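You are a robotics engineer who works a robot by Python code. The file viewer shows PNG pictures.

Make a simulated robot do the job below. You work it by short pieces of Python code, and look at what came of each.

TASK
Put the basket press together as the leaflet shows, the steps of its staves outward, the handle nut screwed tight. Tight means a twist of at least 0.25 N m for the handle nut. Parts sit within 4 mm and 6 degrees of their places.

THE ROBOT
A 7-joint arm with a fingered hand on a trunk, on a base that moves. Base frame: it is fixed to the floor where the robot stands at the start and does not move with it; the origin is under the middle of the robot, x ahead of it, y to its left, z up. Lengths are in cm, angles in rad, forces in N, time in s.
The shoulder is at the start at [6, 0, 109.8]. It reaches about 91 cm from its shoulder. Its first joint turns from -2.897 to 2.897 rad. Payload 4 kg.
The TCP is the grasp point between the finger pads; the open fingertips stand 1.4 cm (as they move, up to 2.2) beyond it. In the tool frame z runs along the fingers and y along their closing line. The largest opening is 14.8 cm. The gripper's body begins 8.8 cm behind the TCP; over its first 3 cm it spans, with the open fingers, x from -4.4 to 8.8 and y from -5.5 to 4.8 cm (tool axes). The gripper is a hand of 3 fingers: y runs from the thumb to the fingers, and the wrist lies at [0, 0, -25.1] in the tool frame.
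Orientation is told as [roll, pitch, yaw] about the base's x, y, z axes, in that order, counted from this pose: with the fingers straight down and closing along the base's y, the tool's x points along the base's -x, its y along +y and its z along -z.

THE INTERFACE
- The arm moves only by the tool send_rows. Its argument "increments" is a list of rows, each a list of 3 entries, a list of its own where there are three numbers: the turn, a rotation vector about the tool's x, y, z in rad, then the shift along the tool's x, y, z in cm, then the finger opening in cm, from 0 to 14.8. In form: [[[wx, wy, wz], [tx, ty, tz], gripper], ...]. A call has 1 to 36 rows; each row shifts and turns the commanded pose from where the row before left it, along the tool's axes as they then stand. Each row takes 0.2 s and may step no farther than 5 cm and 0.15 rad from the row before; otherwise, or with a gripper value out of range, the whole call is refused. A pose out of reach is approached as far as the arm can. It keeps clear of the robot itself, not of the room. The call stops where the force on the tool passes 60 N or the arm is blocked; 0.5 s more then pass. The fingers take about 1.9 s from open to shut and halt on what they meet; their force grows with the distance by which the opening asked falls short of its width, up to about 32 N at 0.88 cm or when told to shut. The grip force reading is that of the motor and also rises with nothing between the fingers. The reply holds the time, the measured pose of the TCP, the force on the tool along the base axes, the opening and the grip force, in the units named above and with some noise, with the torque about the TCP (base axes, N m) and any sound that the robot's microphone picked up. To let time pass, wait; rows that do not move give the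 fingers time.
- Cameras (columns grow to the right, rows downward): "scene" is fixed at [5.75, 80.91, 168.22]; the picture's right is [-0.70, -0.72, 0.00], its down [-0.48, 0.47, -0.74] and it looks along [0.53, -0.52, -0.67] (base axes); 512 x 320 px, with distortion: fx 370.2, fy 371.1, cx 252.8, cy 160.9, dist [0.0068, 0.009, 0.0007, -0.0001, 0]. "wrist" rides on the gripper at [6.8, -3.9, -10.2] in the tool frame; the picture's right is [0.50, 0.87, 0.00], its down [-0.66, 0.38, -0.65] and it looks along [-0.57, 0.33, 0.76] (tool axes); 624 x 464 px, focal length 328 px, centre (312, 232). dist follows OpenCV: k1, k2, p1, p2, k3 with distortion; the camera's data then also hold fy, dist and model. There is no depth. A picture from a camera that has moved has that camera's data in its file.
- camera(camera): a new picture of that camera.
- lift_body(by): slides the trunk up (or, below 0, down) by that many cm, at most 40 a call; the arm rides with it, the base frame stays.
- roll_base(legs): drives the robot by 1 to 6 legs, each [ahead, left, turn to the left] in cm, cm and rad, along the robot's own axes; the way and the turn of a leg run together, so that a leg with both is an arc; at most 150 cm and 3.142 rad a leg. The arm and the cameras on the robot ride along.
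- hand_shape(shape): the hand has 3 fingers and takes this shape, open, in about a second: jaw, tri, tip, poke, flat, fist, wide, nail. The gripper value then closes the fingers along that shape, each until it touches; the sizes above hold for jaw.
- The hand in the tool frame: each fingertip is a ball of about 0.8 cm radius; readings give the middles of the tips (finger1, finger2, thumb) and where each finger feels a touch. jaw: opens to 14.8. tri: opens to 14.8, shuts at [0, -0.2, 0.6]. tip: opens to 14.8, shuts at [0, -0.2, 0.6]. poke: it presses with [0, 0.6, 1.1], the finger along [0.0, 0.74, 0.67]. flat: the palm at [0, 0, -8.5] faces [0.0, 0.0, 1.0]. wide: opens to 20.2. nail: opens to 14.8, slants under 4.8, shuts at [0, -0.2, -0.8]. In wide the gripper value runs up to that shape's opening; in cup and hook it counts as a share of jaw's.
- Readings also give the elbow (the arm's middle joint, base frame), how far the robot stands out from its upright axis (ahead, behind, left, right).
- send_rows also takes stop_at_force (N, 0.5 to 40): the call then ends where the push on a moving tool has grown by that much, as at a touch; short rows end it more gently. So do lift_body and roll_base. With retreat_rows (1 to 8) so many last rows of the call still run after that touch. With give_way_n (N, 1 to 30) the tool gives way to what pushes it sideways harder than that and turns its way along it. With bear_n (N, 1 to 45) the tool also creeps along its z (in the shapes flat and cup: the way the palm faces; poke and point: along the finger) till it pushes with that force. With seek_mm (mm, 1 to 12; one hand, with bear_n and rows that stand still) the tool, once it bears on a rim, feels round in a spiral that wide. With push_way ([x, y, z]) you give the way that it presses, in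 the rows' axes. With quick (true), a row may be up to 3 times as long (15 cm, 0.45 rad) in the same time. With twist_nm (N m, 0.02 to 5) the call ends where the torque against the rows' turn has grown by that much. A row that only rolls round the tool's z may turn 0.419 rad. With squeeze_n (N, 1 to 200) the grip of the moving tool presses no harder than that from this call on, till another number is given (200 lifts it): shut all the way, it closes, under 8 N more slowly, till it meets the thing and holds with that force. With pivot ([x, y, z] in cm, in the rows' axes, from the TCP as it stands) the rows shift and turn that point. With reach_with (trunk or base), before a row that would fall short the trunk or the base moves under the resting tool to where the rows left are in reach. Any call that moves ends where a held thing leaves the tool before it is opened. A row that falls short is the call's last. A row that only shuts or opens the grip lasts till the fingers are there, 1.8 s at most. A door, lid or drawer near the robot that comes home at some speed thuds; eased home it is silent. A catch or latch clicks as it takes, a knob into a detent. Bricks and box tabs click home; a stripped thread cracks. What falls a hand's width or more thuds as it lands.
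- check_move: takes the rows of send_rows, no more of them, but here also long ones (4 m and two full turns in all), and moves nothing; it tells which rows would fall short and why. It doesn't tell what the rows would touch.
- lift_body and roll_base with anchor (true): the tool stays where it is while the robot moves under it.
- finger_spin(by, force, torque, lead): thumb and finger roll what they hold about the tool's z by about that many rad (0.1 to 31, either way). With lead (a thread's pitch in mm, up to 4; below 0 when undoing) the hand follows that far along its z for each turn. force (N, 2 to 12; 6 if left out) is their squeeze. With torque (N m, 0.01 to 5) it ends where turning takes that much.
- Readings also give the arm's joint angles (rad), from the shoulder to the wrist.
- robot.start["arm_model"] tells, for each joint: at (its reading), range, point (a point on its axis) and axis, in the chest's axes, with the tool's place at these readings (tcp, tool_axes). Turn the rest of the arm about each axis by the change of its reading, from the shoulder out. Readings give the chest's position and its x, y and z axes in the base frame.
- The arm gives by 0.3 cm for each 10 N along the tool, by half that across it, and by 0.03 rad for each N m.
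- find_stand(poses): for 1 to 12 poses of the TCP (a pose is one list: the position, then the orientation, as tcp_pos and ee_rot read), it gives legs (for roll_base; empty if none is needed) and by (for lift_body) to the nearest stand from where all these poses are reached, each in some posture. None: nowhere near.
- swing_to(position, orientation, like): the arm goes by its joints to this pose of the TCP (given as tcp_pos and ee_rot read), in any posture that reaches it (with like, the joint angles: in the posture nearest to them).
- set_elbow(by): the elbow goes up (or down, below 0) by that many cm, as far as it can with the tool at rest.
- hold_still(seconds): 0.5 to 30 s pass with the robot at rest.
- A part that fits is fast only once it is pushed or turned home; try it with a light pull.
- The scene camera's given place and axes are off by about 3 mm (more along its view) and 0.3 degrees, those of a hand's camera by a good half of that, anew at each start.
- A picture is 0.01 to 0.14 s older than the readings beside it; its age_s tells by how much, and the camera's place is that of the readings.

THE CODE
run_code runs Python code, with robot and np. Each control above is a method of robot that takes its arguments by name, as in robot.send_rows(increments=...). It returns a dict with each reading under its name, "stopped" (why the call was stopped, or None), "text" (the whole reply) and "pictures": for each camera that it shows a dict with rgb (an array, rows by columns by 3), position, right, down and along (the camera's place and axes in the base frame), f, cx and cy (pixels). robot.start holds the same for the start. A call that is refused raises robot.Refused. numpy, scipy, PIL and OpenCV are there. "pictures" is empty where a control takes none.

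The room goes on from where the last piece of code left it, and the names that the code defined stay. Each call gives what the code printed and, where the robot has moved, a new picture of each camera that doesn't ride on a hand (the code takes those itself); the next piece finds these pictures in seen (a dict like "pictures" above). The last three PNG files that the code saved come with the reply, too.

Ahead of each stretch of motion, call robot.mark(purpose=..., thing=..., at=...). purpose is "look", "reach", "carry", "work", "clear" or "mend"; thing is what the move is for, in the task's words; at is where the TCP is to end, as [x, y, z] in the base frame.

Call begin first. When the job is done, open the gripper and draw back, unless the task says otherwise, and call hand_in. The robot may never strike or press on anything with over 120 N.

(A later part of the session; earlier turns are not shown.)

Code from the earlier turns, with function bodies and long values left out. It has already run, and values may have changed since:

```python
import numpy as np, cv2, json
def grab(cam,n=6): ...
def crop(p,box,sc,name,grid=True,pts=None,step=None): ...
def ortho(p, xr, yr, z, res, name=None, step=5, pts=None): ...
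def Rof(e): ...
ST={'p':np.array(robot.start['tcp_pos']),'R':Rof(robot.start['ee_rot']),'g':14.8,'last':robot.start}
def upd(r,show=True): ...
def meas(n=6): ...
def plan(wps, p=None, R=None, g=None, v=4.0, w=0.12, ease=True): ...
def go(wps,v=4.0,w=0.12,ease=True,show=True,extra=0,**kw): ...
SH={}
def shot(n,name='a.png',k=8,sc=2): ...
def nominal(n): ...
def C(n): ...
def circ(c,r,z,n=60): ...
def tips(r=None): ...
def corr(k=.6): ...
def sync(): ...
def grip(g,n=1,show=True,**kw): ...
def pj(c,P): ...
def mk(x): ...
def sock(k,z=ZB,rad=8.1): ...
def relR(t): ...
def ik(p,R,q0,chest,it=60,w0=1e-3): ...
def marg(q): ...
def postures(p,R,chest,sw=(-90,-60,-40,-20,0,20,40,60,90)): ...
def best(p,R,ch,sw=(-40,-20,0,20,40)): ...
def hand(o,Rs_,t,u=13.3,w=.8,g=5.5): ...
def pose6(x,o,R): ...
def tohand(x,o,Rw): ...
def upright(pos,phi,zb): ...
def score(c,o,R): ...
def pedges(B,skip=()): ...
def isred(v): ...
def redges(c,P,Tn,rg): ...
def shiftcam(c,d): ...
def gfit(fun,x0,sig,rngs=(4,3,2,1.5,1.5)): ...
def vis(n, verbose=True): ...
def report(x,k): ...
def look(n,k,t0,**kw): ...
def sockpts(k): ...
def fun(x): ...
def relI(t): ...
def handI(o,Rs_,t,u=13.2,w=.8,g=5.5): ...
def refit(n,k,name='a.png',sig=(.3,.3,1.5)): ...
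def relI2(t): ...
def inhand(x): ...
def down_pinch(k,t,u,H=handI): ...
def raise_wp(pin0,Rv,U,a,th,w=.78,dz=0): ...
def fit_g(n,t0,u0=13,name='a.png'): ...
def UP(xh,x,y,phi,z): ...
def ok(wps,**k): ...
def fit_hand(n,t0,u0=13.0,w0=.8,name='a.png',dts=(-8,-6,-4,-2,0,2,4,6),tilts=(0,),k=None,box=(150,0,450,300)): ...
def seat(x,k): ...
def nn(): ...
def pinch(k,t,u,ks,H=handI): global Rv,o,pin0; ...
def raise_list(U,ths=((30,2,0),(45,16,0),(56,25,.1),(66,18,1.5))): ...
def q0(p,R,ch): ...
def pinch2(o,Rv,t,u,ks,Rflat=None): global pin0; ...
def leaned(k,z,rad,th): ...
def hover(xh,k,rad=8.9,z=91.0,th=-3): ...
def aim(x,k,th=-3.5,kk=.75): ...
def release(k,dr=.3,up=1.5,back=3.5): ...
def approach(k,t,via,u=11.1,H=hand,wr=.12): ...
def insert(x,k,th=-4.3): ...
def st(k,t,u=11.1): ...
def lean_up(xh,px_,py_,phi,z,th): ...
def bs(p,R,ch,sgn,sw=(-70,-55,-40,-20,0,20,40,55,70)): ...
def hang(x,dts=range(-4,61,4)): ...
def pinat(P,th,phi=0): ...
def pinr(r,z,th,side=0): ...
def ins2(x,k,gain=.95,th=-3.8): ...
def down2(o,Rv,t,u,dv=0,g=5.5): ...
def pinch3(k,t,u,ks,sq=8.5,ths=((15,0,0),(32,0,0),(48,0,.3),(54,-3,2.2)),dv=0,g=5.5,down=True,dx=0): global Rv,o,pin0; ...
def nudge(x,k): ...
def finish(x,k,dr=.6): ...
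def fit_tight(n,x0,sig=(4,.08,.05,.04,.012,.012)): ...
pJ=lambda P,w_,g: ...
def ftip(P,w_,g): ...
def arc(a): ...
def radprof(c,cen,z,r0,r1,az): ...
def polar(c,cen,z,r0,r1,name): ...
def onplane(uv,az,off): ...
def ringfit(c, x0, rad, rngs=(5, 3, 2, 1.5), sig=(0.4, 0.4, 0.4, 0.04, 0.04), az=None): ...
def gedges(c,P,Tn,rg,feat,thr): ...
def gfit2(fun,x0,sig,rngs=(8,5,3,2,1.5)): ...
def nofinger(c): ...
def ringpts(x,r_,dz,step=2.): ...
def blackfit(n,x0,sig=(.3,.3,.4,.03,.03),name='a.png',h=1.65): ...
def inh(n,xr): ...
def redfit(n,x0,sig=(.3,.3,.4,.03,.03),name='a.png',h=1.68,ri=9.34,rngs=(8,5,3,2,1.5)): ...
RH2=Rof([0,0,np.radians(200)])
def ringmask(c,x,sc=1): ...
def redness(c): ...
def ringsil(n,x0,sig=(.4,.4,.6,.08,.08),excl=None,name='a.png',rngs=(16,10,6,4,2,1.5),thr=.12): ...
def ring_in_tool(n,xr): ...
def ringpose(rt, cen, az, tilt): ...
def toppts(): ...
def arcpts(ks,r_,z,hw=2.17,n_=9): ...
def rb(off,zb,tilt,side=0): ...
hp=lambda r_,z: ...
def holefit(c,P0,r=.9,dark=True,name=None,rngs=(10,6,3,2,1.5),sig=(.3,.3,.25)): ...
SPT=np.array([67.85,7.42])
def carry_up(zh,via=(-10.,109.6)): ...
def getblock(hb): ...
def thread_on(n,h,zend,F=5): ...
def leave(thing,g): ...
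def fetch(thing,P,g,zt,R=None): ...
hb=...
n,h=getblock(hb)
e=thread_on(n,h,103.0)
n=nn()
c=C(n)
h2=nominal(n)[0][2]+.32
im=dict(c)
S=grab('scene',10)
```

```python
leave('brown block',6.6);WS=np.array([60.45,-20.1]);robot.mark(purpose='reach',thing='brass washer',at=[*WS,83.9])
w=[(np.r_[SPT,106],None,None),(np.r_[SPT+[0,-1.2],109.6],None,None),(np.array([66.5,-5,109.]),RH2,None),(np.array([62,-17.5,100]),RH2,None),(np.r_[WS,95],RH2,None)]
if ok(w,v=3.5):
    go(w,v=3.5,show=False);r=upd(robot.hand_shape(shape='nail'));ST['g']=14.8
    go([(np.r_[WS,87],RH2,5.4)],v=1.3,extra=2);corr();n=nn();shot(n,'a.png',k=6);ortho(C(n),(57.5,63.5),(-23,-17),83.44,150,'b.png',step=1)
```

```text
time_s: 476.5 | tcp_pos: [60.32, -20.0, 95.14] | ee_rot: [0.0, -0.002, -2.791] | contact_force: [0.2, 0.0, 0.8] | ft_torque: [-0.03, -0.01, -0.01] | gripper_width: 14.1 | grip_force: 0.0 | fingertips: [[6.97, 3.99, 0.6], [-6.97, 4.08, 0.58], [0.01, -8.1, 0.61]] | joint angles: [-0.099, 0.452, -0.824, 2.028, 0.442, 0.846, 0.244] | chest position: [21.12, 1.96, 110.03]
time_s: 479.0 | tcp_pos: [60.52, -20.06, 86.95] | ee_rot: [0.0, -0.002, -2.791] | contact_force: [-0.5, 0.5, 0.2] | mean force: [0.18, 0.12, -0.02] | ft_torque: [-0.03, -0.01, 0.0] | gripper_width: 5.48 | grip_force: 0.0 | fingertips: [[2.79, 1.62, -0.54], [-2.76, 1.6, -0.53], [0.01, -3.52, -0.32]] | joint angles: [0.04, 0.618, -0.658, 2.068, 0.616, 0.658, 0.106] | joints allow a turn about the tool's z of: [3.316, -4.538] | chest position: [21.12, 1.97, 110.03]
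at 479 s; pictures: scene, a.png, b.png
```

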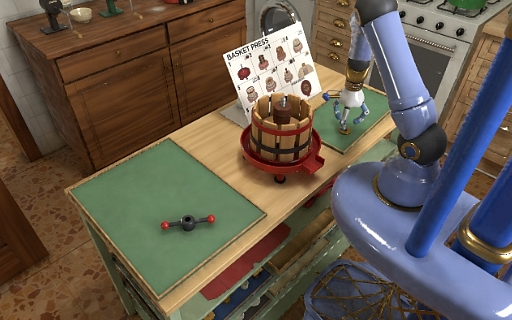

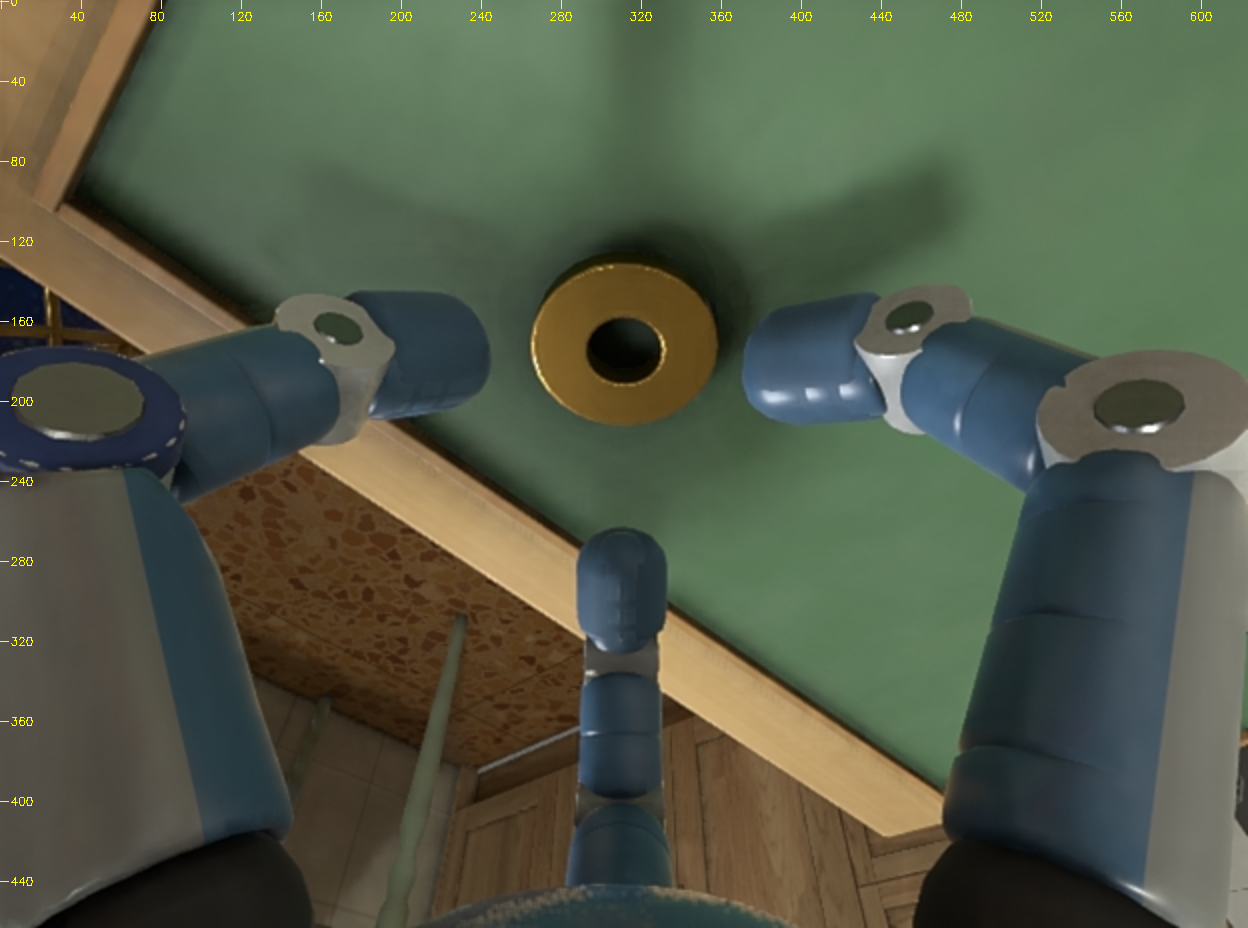

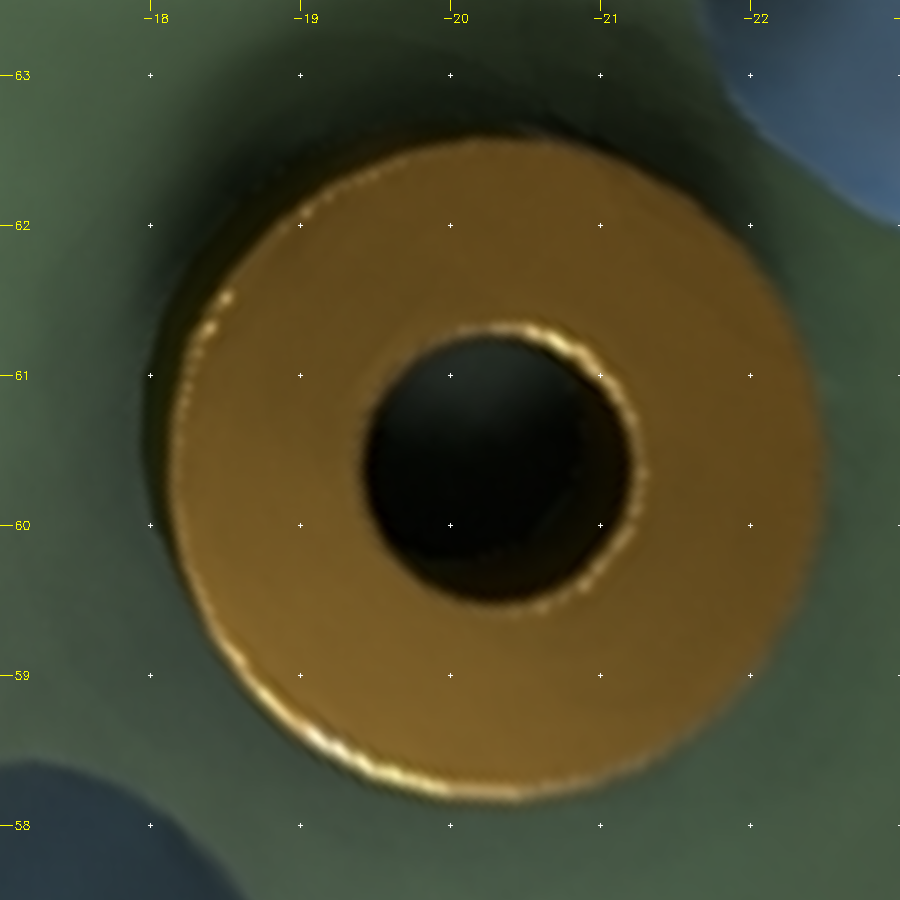

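```python
WS=np.array([60.45,-20.25]);ST['p'],ST['R']=nominal(n)
go([(np.r_[WS,84.9],RH2,5.8)],v=1.2,ease=False,show=False)
r=go([(np.r_[WS,83.0],RH2,5.8)],v=.4,stop_at_force=2.5,ease=False);print(tips())
if tips()[:,2].max()<84.15:
    r=upd(robot.send_rows(increments=[[[0,0,0],[0,0,0],0]]*2,bear_n=3,squeeze_n=6));ST['g']=0;ST['p'],ST['R']=meas();print(tips())
    if r['grip_force']>3 and r['gripper_width']>3:
        robot.mark(purpose='carry',thing='brass washer',at=[*SPT,104])
        r=go([(ST['p']+[0,0,2.4],None,None)],v=.8,ease=False,extra=1);n=nn();shot(n,'a.png',k=4);p,R=nominal(n);h=holefit(C(n),p+[0,0,.35],sig=(.3,.3,.25));print(p.round(2))
```

```text
time_s: 481.5 | tcp_pos: [60.34, -20.37, 83.57] | ee_rot: [-0.002, 0.0, -2.791] | contact_force: [-0.1, 0.6, 1.2] | ft_torque: [0.03, 0.03, 0.0] | gripper_width: 5.78 | grip_force: 0.0 | fingertips: [[3.31, 1.8, -0.2], [-3.27, 1.83, -0.16], [-0.01, -3.71, -0.14]] | touch: [[2.92, 1.86, 0.72], -, [0.03, -3.59, 0.73]] | joint angles: [0.108, 0.689, -0.581, 2.066, 0.684, 0.586, 0.045] | joints allow a turn about the tool's z of: [3.316, -4.538] | chest position: [21.12, 1.97, 110.02] | stopped in row 5: the force on the tool changed by as much as was asked; the commanded pose now lies on the row's line, as far along as the tool got
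STOPPED stopped in row 5: the force on the tool changed by as much as was asked; the commanded pose now lies on the row's line, as far along as the tool got
[[ 64.07 -20.92  83.77]
 [ 57.9  -23.21  83.73]
 [ 59.06 -16.89  83.72]]
time_s: 484.8 | tcp_pos: [60.34, -20.36, 83.55] | ee_rot: [0.0, 0.0, -2.791] | contact_force: [-0.3, 1.1, 4.8] | mean force: [-1.09, 0.55, 4.4] | ft_torque: [-0.02, -0.06, 0.02] | gripper_width: 0.39 | grip_force: 0.1 | fingertips: [[1.9, 1.07, -0.76], [-0.37, 0.38, -0.7], [0.05, -0.69, -0.71]] | joint angles: [0.108, 0.691, -0.579, 2.065, 0.684, 0.585, 0.045] | joints allow a turn about the tool's z of: [3.316, -4.538] | chest position: [21.08, 1.99, 110.03]
[[ 62.49 -20.71  84.31]
 [ 60.12 -20.84  84.25]
 [ 60.15 -19.69  84.26]]
at 485 s; pictures: scene
```

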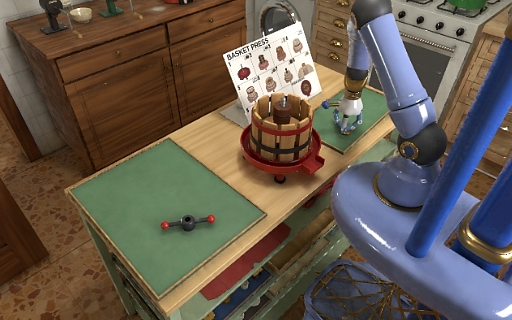

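```python
n=nn();shot(n,'a.png',k=4);print(robot.camera(camera='wrist')['text'])
```

```text
taken
at 485 s; pictures: a.png
```

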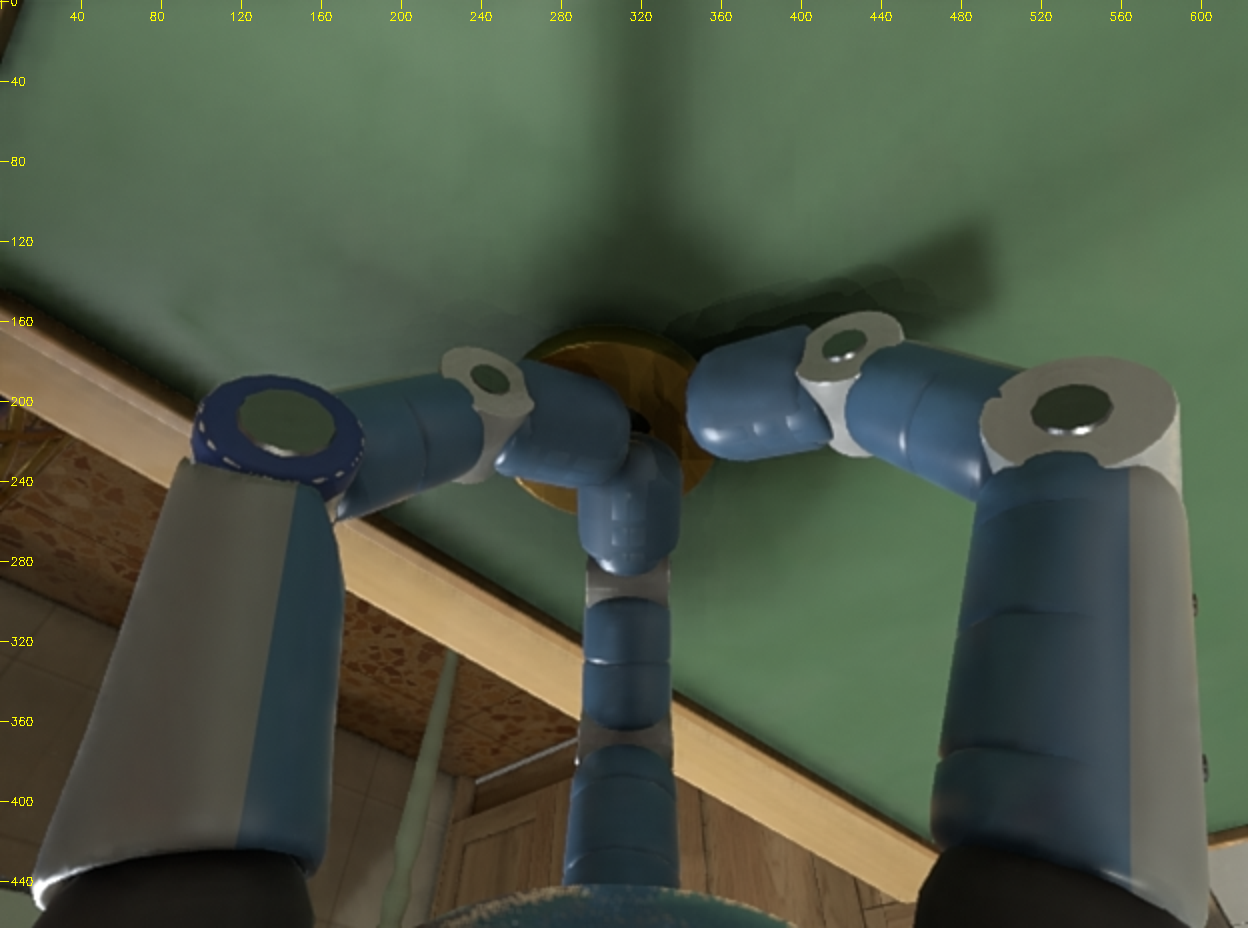

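```python
robot.mark(purpose='mend',thing='brass washer',at=[*WS,83.0])
sync();go([(np.r_[WS,84.1],RH2,0)],v=.6,ease=False,show=False);r=grip(5.0,3);corr();n=nn();shot(n,'a.png',k=4);h=holefit(C(n),np.r_[WS,83.6],sig=(.3,.3,.05))
print(tips(),np.linalg.norm(tips()[:,:2]-h[:2],axis=1).round(2),nominal(n)[0].round(2))
```

```text
time_s: 487.1 | tcp_pos: [60.38, -20.43, 83.91] | ee_rot: [0.0, -0.002, -2.791] | contact_force: [-0.2, -0.2, 0.3] | mean force: [-0.1, 0.02, 0.22] | ft_torque: [-0.01, 0.02, 0.0] | gripper_width: 4.98 | grip_force: 0.1 | fingertips: [[2.79, 1.63, -0.63], [-2.85, 1.58, -0.63], [0.0, -3.28, -0.73]] | joint angles: [0.101, 0.681, -0.59, 2.065, 0.675, 0.593, 0.054] | joints allow a turn about the tool's z of: [3.316, -4.538] | chest position: [21.12, 1.96, 110.03]
hole [ 60.16 -20.39  83.59] [0.03 0.03 0.05] [60] 0.37
[[ 63.56 -21.    84.53]
 [ 58.25 -22.89  84.55]
 [ 59.25 -17.35  84.64]] [3.46 3.15 3.17] [ 60.42 -20.31  83.94]
at 487 s; pictures: scene, a.png
```

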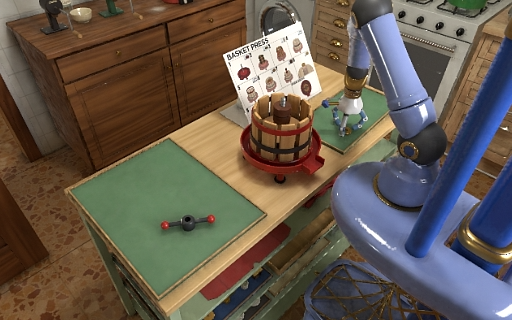

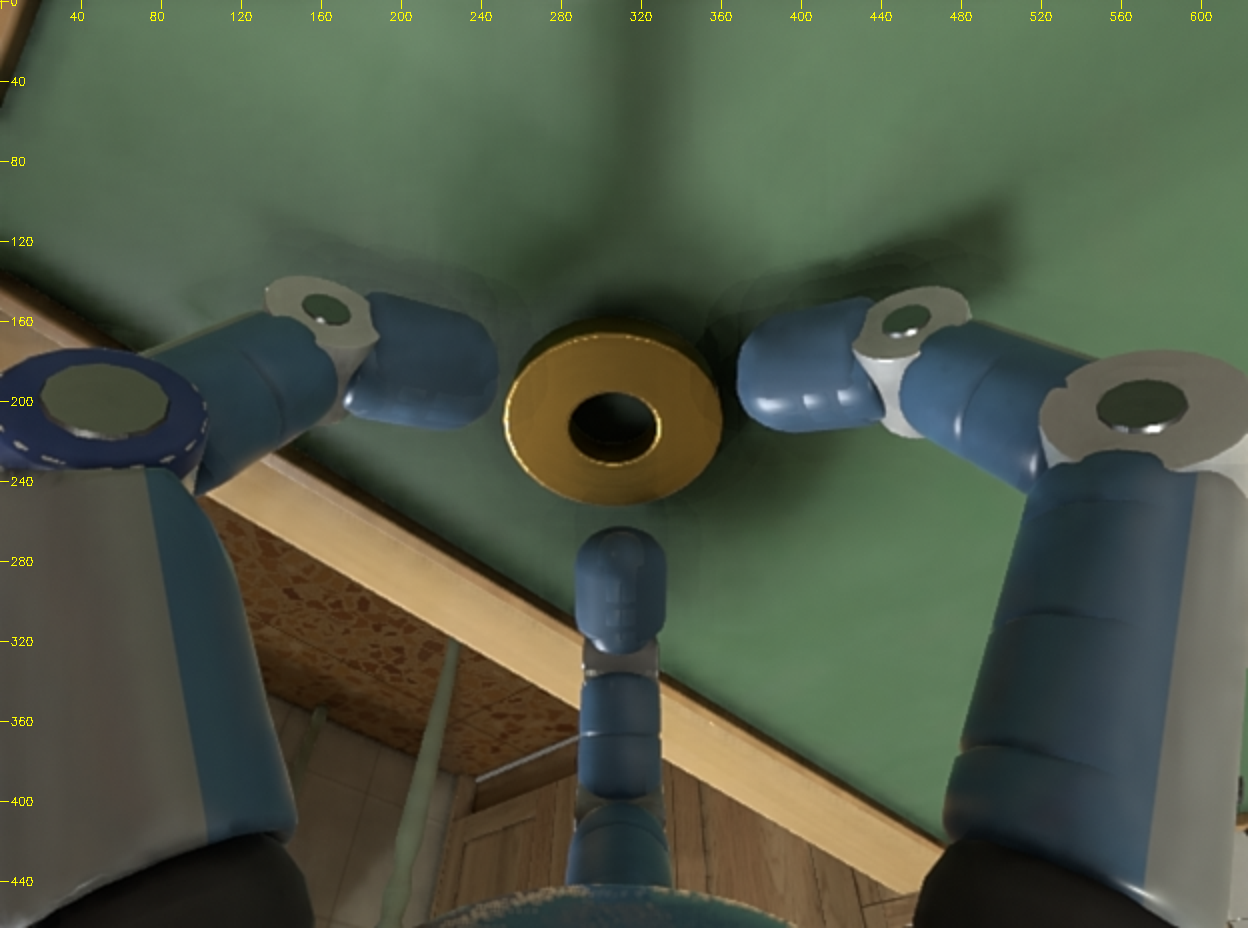

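```python
ST['p'],ST['R']=nominal(n);p=ST['p'].copy();d=np.r_[h[:2]+[.02,.02]-p[:2],0]
r=go([(p+d+[0,0,-.15],None,None),(p+d+[0,0,-1.25],None,None)],v=.35,stop_at_force=4,ease=False);print(tips())
if tips()[:,2].max()<83.95:
    r=upd(robot.send_rows(increments=[[[0,0,0],[0,0,0],5.0]]*2+[[[0,0,0],[0,0,0],3.3]]*2,bear_n=3,squeeze_n=8));ST['g']=3.3;ST['p'],ST['R']=meas();print(tips())
    if r['grip_force']>3 and r['gripper_width']>3.5:
        robot.mark(purpose='carry',thing='brass washer',at=[*SPT,104])
        r=go([(ST['p']+[0,0,2.4],None,None)],v=.8,ease=False,extra=1);n=nn();shot(n,'a.png',k=4);p,R=nominal(n);h=holefit(C(n),p+[0,0,.5],sig=(.3,.3,.25));print(p.round(2))
```

```text
time_s: 488.7 | tcp_pos: [60.16, -20.41, 82.92] | ee_rot: [0.0, -0.002, -2.791] | contact_force: [-0.3, 1.0, 0.9] | ft_torque: [-0.01, 0.02, -0.02] | gripper_width: 4.98 | grip_force: 0.1 | fingertips: [[2.93, 1.75, -0.77], [-2.88, 1.65, -0.62], [0.0, -3.28, -0.73]] | touch: [[2.65, 1.34, 0.21], [-2.44, 1.42, 0.18], -] | joint angles: [0.124, 0.698, -0.567, 2.07, 0.693, 0.569, 0.031] | joints allow a turn about the tool's z of: [3.316, -4.538] | chest position: [21.12, 1.97, 110.02] | stopped in row 4: the force on the tool changed by as much as was asked; the commanded pose now lies on the row's line, as far along as the tool got
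STOPPED stopped in row 4: the force on the tool changed by as much as was asked; the commanded pose now lies on the row's line, as far along as the tool got
[[ 63.51 -21.05  83.68]
 [ 58.02 -22.95  83.55]
 [ 59.03 -17.33  83.65]]
time_s: 490.6 | tcp_pos: [60.28, -20.37, 82.88] | ee_rot: [0.0, 0.0, -2.791] | contact_force: [-0.2, 0.8, 3.0] | mean force: [0.2, 0.02, 1.45] | ft_torque: [-0.02, -0.03, 0.02] | gripper_width: 3.78 | grip_force: 8.3 | fingertips: [[2.24, 1.21, -0.91], [-2.17, 1.26, -0.88], [-0.04, -2.91, -0.78]] | touch: [[1.76, 1.0, -0.67], [-1.78, 1.03, -0.75], [-0.03, -2.4, -0.73]] | joint angles: [0.127, 0.702, -0.562, 2.07, 0.698, 0.564, 0.03] | joints allow a turn about the tool's z of: [3.316, -4.538] | chest position: [21.11, 1.97, 110.03]
[[ 62.8  -20.74  83.79]
 [ 58.67 -22.3   83.76]
 [ 59.24 -17.65  83.66]]
time_s: 492.0 | tcp_pos: [60.26, -20.28, 85.11] | ee_rot: [0.0, -0.002, -2.791] | contact_force: [1.0, 0.4, -1.1] | ft_torque: [0.0, 0.02, -0.02] | gripper_width: 3.69 | grip_force: 8.1 | fingertips: [[2.09, 1.11, -0.91], [-2.17, 1.26, -0.88], [-0.04, -2.91, -0.78]] | touch: [[1.74, 0.9, -0.25], [-1.81, 0.87, -0.03], [-0.02, -2.37, -0.08]] | joint angles: [0.087, 0.653, -0.611, 2.072, 0.648, 0.614, 0.072] | joints allow a turn about the tool's z of: [3.316, -4.538] | chest position: [21.12, 1.97, 110.03]
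hole [ 60.16 -20.05  85.45] [0.06 0.07 0.11] [52] 0.06
[ 60.25 -20.31  85.06]
at 492 s; pictures: scene, a.png
```

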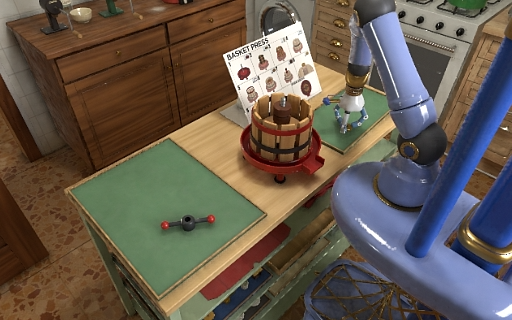

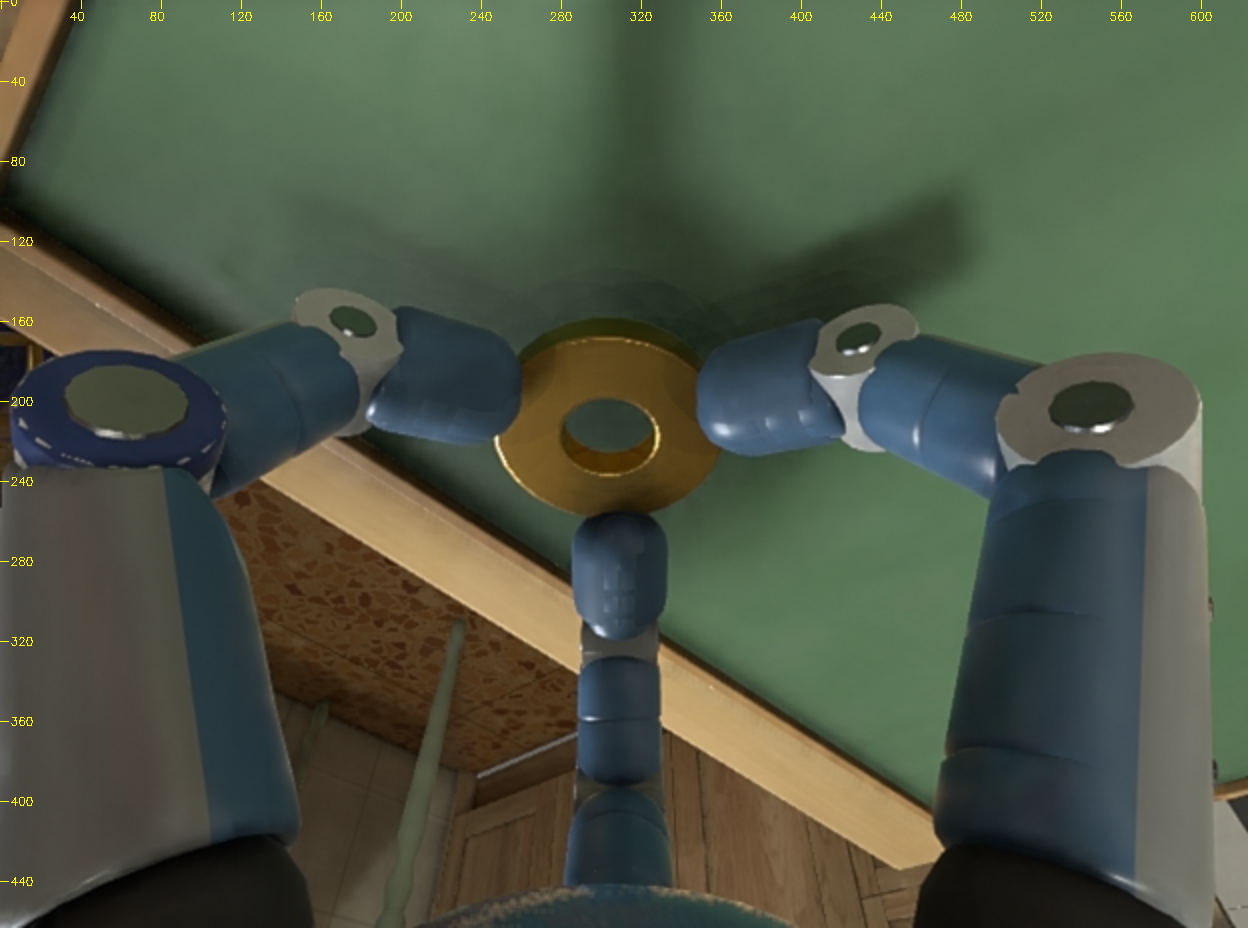

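```python
d0=h-p;n=nn();shot(n,None,k=3);h=holefit(C(n),h,sig=(.3,.3,.25));print(d0.round(2),(h-p).round(2))
if abs((h-p)[2]-d0[2])<.08:
    tg=np.r_[SPT-d0[:2],107.5];p0=ST['p'].copy()
    w=[(p0+[0,0,3],None,None),(np.array([62,-15,100.]),None,None),(np.array([66,-5,107.5]),None,None),(np.array([67.6,3.5,108.6]),None,None),(tg,None,None)]
    r=go(w,v=3.2,extra=1);n=nn();shot(n,'a.png',k=4);p,R=nominal(n);h=holefit(C(n),p+d0,sig=(.3,.3,.25),name='b.png');print(p.round(2))
```

```text
hole [ 60.15 -20.06  85.44] [0.06 0.07 0.11] [52] 0.08
[-0.09  0.25  0.38] [-0.09  0.25  0.37]
time_s: 495.4 | tcp_pos: [67.95, 7.16, 107.42] | ee_rot: [0.006, 0.001, -2.798] | contact_force: [-0.1, -0.2, -0.3] | ft_torque: [0.01, 0.04, 0.01] | gripper_width: 3.64 | grip_force: 8.2 | fingertips: [[2.09, 1.11, -0.91], [-2.1, 1.14, -0.9], [-0.04, -2.91, -0.78]] | touch: [[1.78, 0.81, -0.14], [-1.83, 0.79, -0.06], [0.1, -2.43, -0.11]] | joint angles: [-0.78, 0.255, -0.764, 1.794, 0.185, 1.166, 1.187] | joints allow a turn about the tool's z of: [2.618, -4.363] | chest position: [21.12, 1.98, 110.01]
hole [ 67.81   7.53 107.73] [0.06 0.06 0.11] [59] 0.13
[ 67.9    7.26 107.39]
at 495 s; pictures: scene, a.png, b.png
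```

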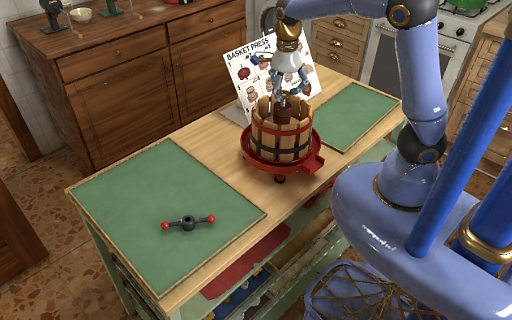

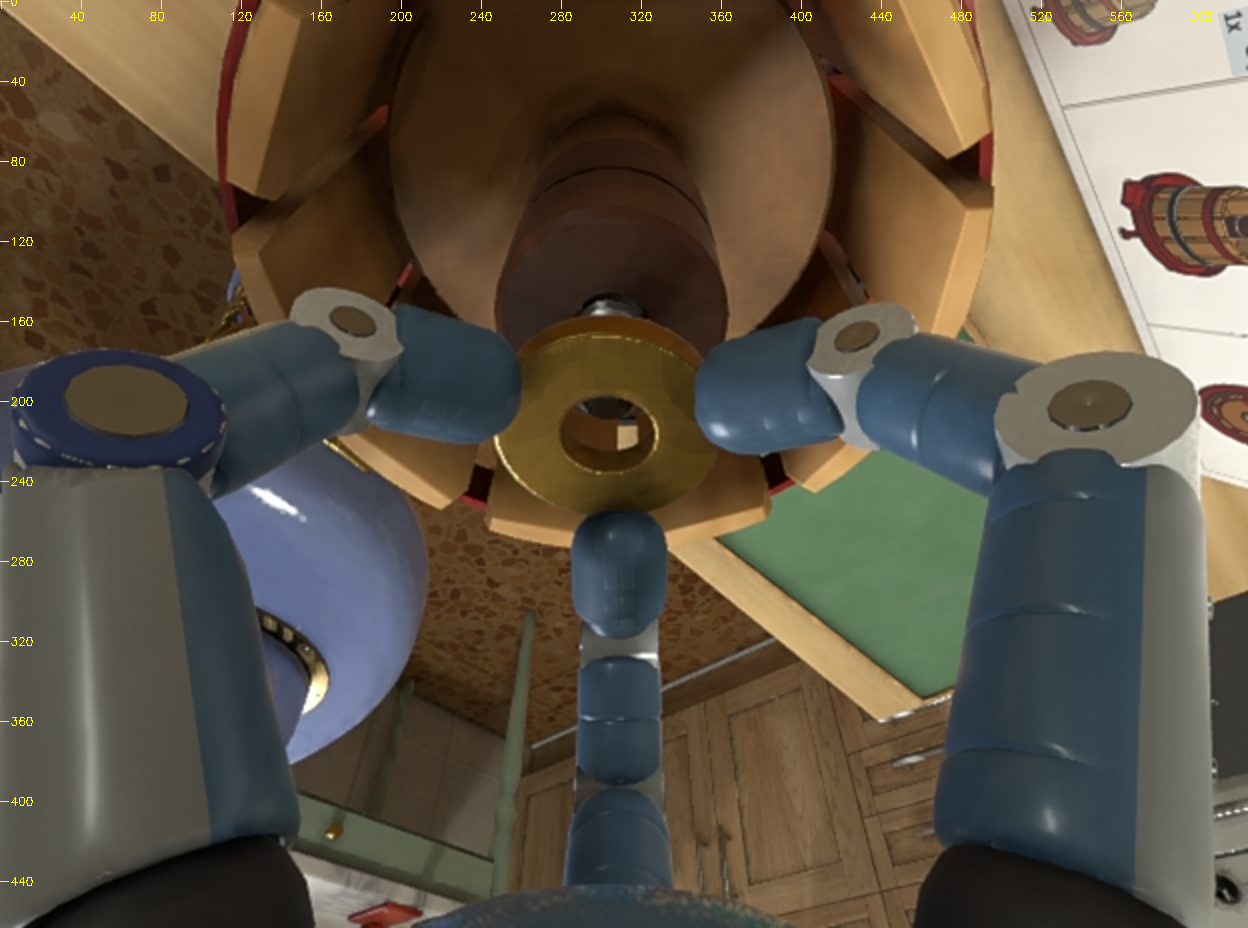

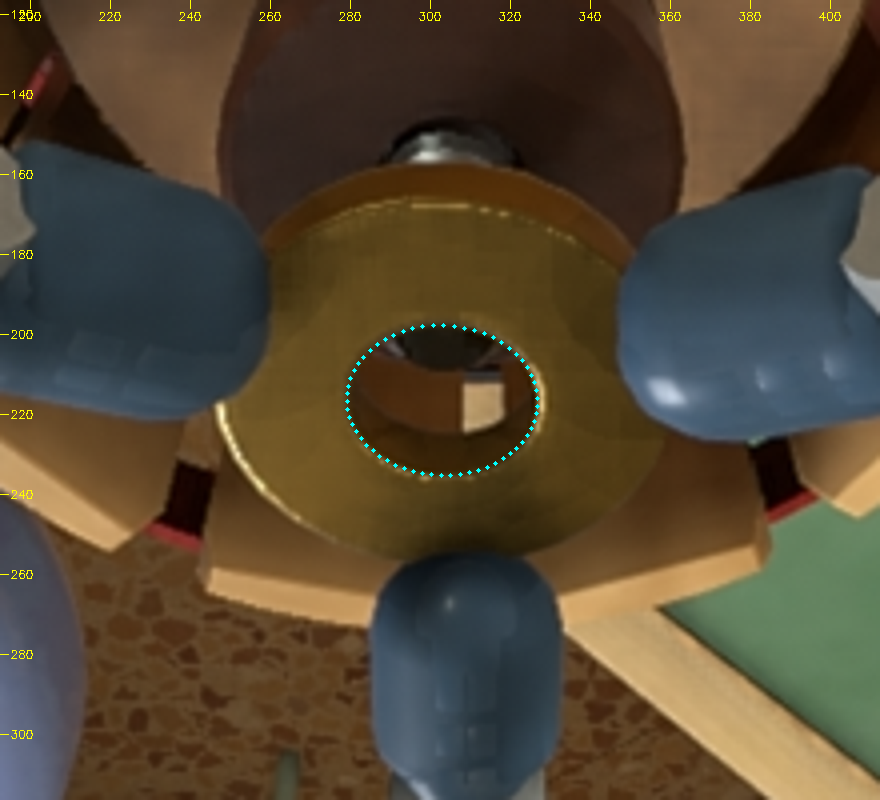

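```python
n=nn();shot(n,'a.png',k=6)
print(SPT)
```

```text
[67.85  7.42]
at 495 s; pictures: a.png
```

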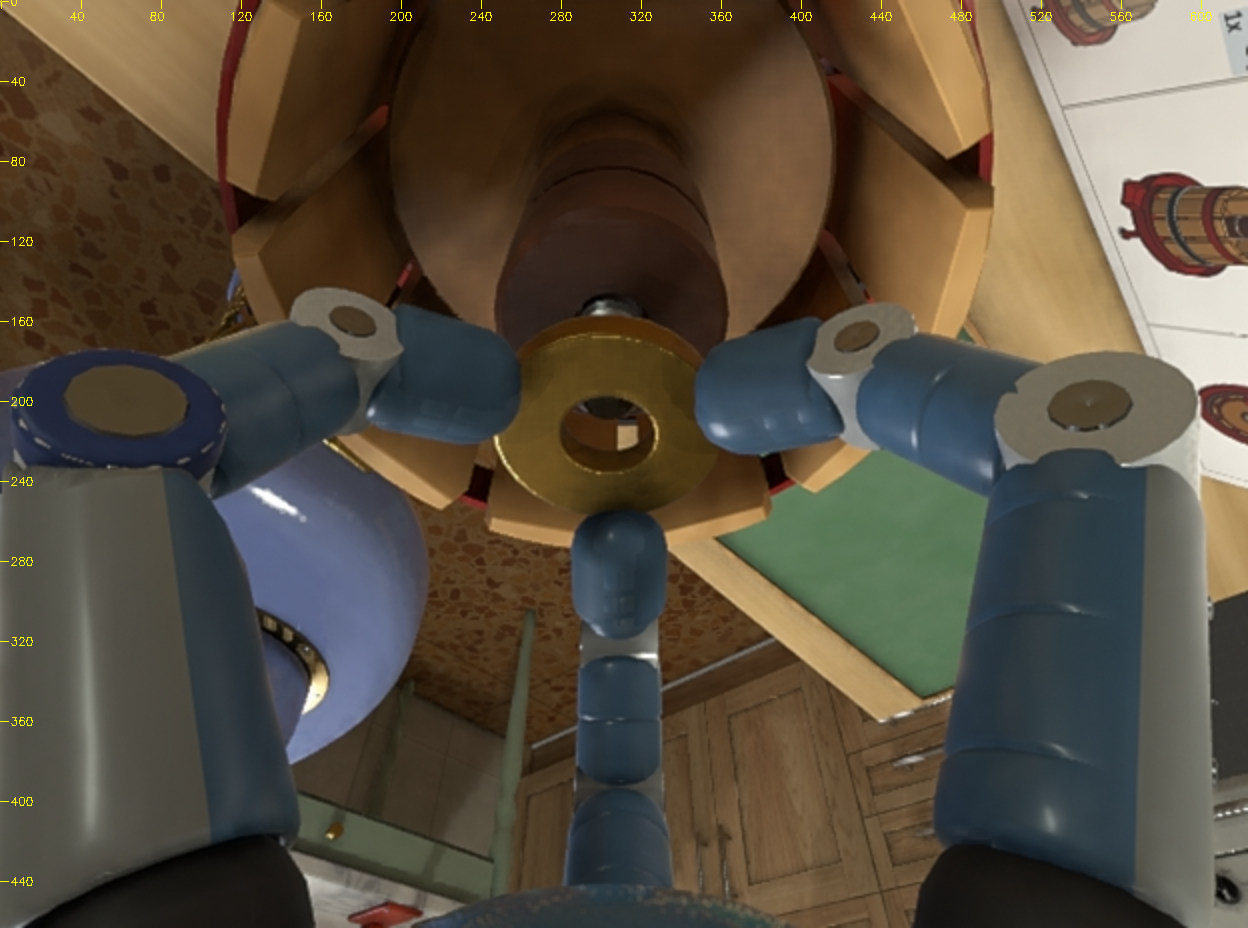

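```python
robot.mark(purpose='carry',thing='brass washer',at=[67.9,7.15,103.7])
e=thread_on(n,h,104.0,F=3)
n=nn();shot(n,'a.png',k=5)
```

```text
time_s: 497.8 | tcp_pos: [68.05, 7.01, 104.06] | ee_rot: [0.002, 0.002, -2.799] | contact_force: [-0.4, -0.2, -0.1] | ft_torque: [0.01, 0.04, 0.0] | gripper_width: 4.14 | grip_force: 7.9 | fingertips: [[2.13, 1.1, -0.89], [-2.24, 1.12, -0.91], [-0.01, -3.04, -0.81]] | touch: [[1.85, 0.7, -0.11], [-1.83, 0.9, -0.23], [-0.03, -2.5, -0.05]] | joint angles: [-0.752, 0.295, -0.745, 1.855, 0.225, 1.073, 1.15] | joints allow a turn about the tool's z of: [2.618, -4.363] | chest position: [21.13, 1.97, 110.01] | stopped in row 9: the force on the tool changed by as much as was asked; the commanded pose now lies on the row's line, as far along as the tool got
STOPPED stopped in row 9: the force on the tool changed by as much as was asked; the commanded pose now lies on the row's line, as far along as the tool got
above seat 0.45
at 498 s; pictures: scene, a.png
```

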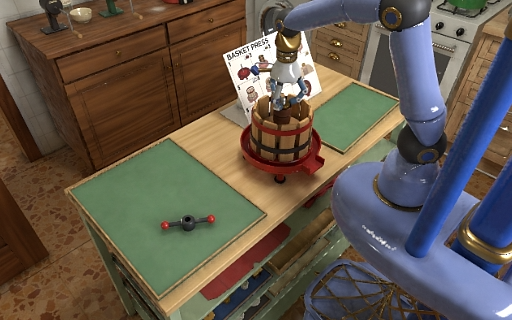

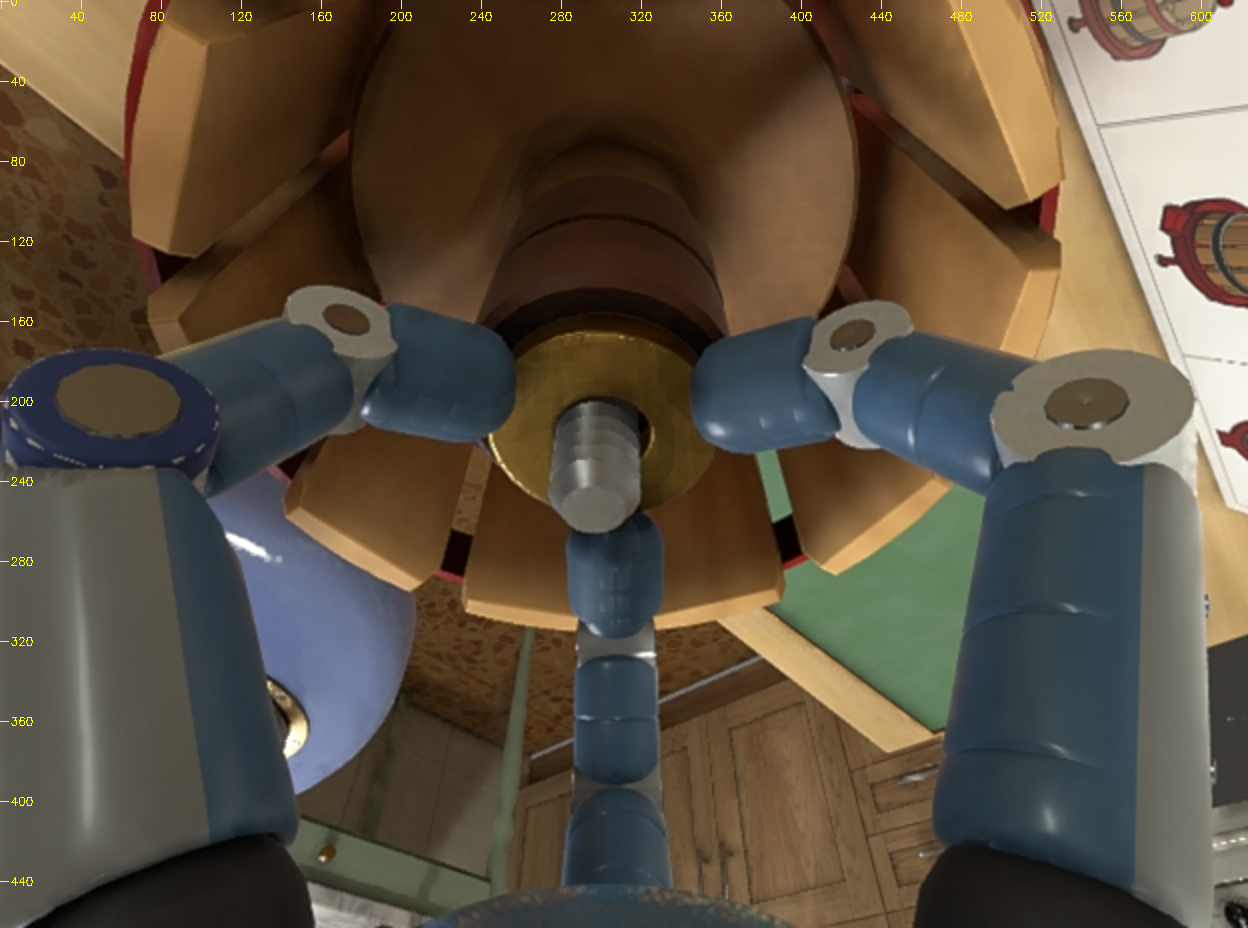

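```python
c=C(n)
pts=np.r_[circ(SPT,2.18,104.39),circ(SPT,.8,106.45,20)]
crop(c,(200,90,420,300),5,'a.png',pts=pj(c,pts))
s=grab('scene',12);SH['Sn']=s
crop(s,(140,190,240,250),12,'b.png')
cs=C('Sn')
ortho(cs,(55,75),(38,58),84.8,40,'c.png',step=2)
print([k for k in SH][-12:])
```

```text
['W119', 'W120', 'W121', 'W122', 'W123', 'W124', 'W125', 'W126', 'W127', 'W128', 'W129', 'Sn']
at 498 s; pictures: a.png, b.png, c.png
```

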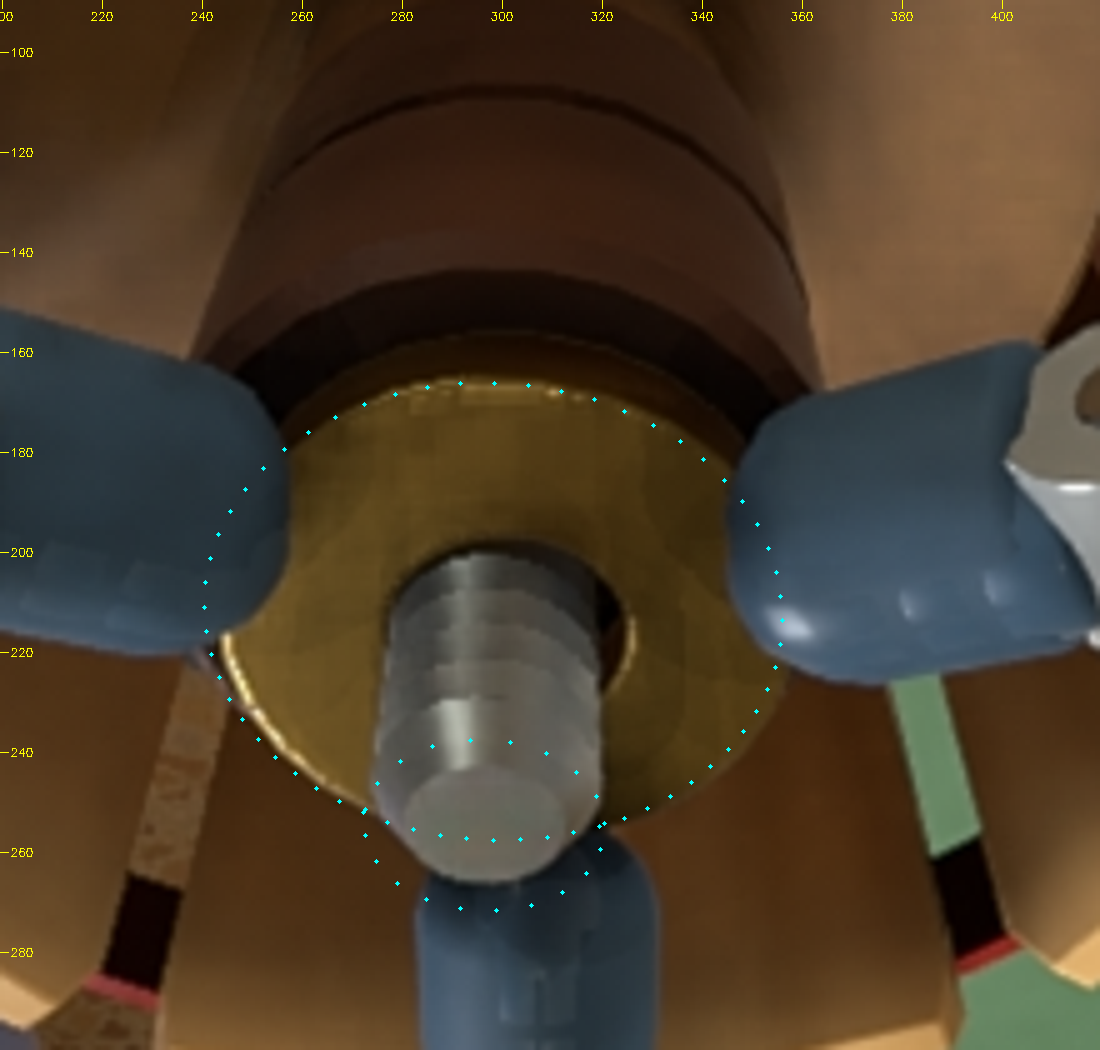

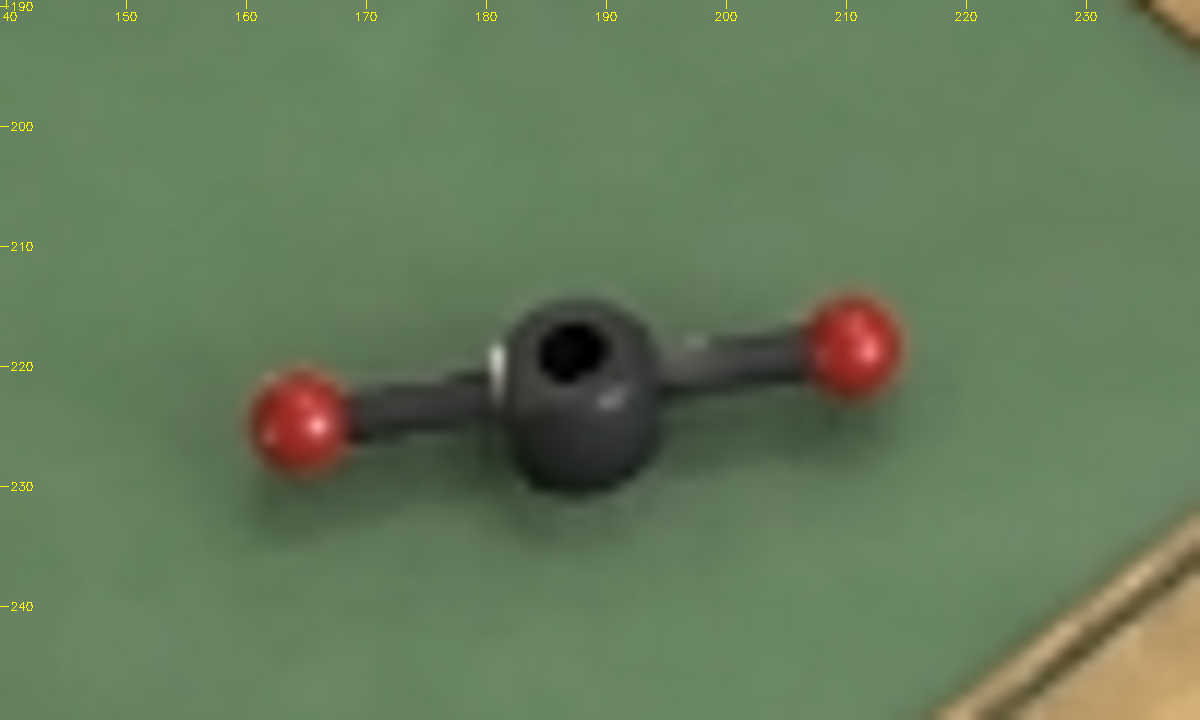

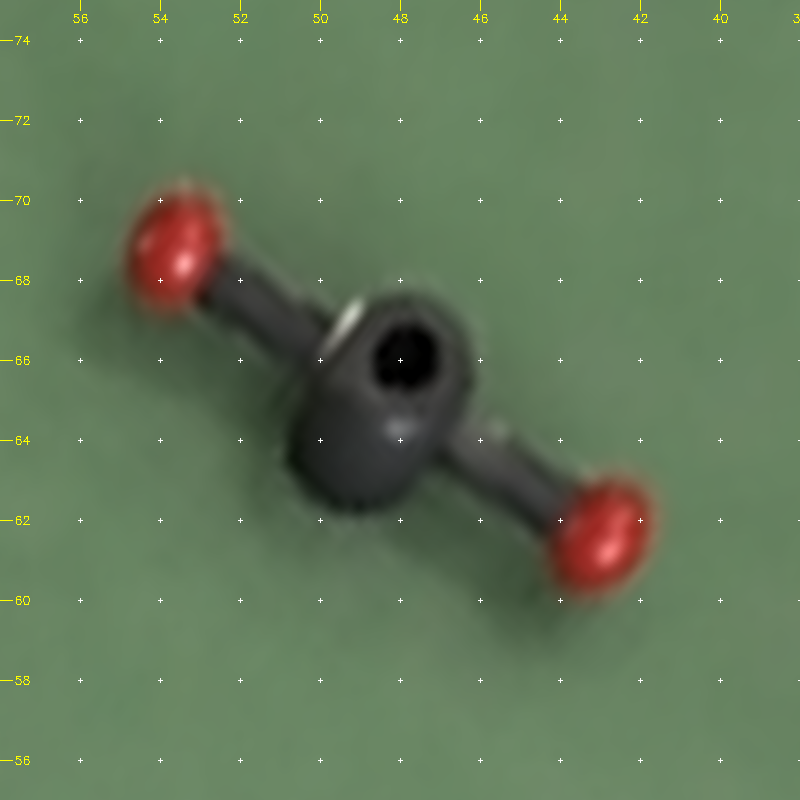

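```python
NP=np.array([65.15,48.3])
def Ry(deg): return Rof([0,0,np.radians(deg)])
leave('brass washer',5.0)
print(ST['last']['text'])
p=ST['p'].copy()
w=[(np.r_[p[:2],107.5],None,None),(np.r_[p[:2]+[0,1.],109.8],Ry(208),None),(np.array([67.3,19,109.5]),Ry(262),None),(np.array([66.3,33,104.5]),Ry(330),None),(np.array([65.4,45,97]),Ry(392),None),(np.r_[NP,92.5],Ry(416),None)]
print(ok(w,v=3.5,w=.145), len(plan(w,v=3.5,w=.145)[0]))
n=nn();shot(n,'a.png',k=5)
```

```text
time_s: 499.3
tcp_pos: [67.93, 6.99, 104.34]
ee_rot: [0.003, 0.002, -2.799]
contact_force: [-0.9, 0.0, -0.9]
mean force: [0.09, 0.05, -0.31]
ft_torque: [-0.01, 0.02, 0.03]
gripper_width: 4.98
grip_force: 0.0
shape: nail
fingertips: [[2.81, 1.65, -0.65], [-2.8, 1.66, -0.63], [0.02, -3.15, -0.66]]
joint angles: [-0.754, 0.29, -0.747, 1.857, 0.22, 1.077, 1.152]
elbow: [37.38, 8.59, 141.51]
joints allow a turn about the tool's z of: [2.618, -4.363]
trunk travel left (down, up): [-53.5, 5.5]
robot x, y, heading: [21.12, 2.21, -0.0]
stands out: [54.9, 30.5, 32.7, 30.2]
chest position: [21.12, 1.97, 110.01]
chest axes: [[1.0, -0.0001, -0.0001], [0.0001, 1.0, -0.0001], [0.0001, 0.0001, 1.0]]
True 28
at 499 s; pictures: scene, a.png
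```

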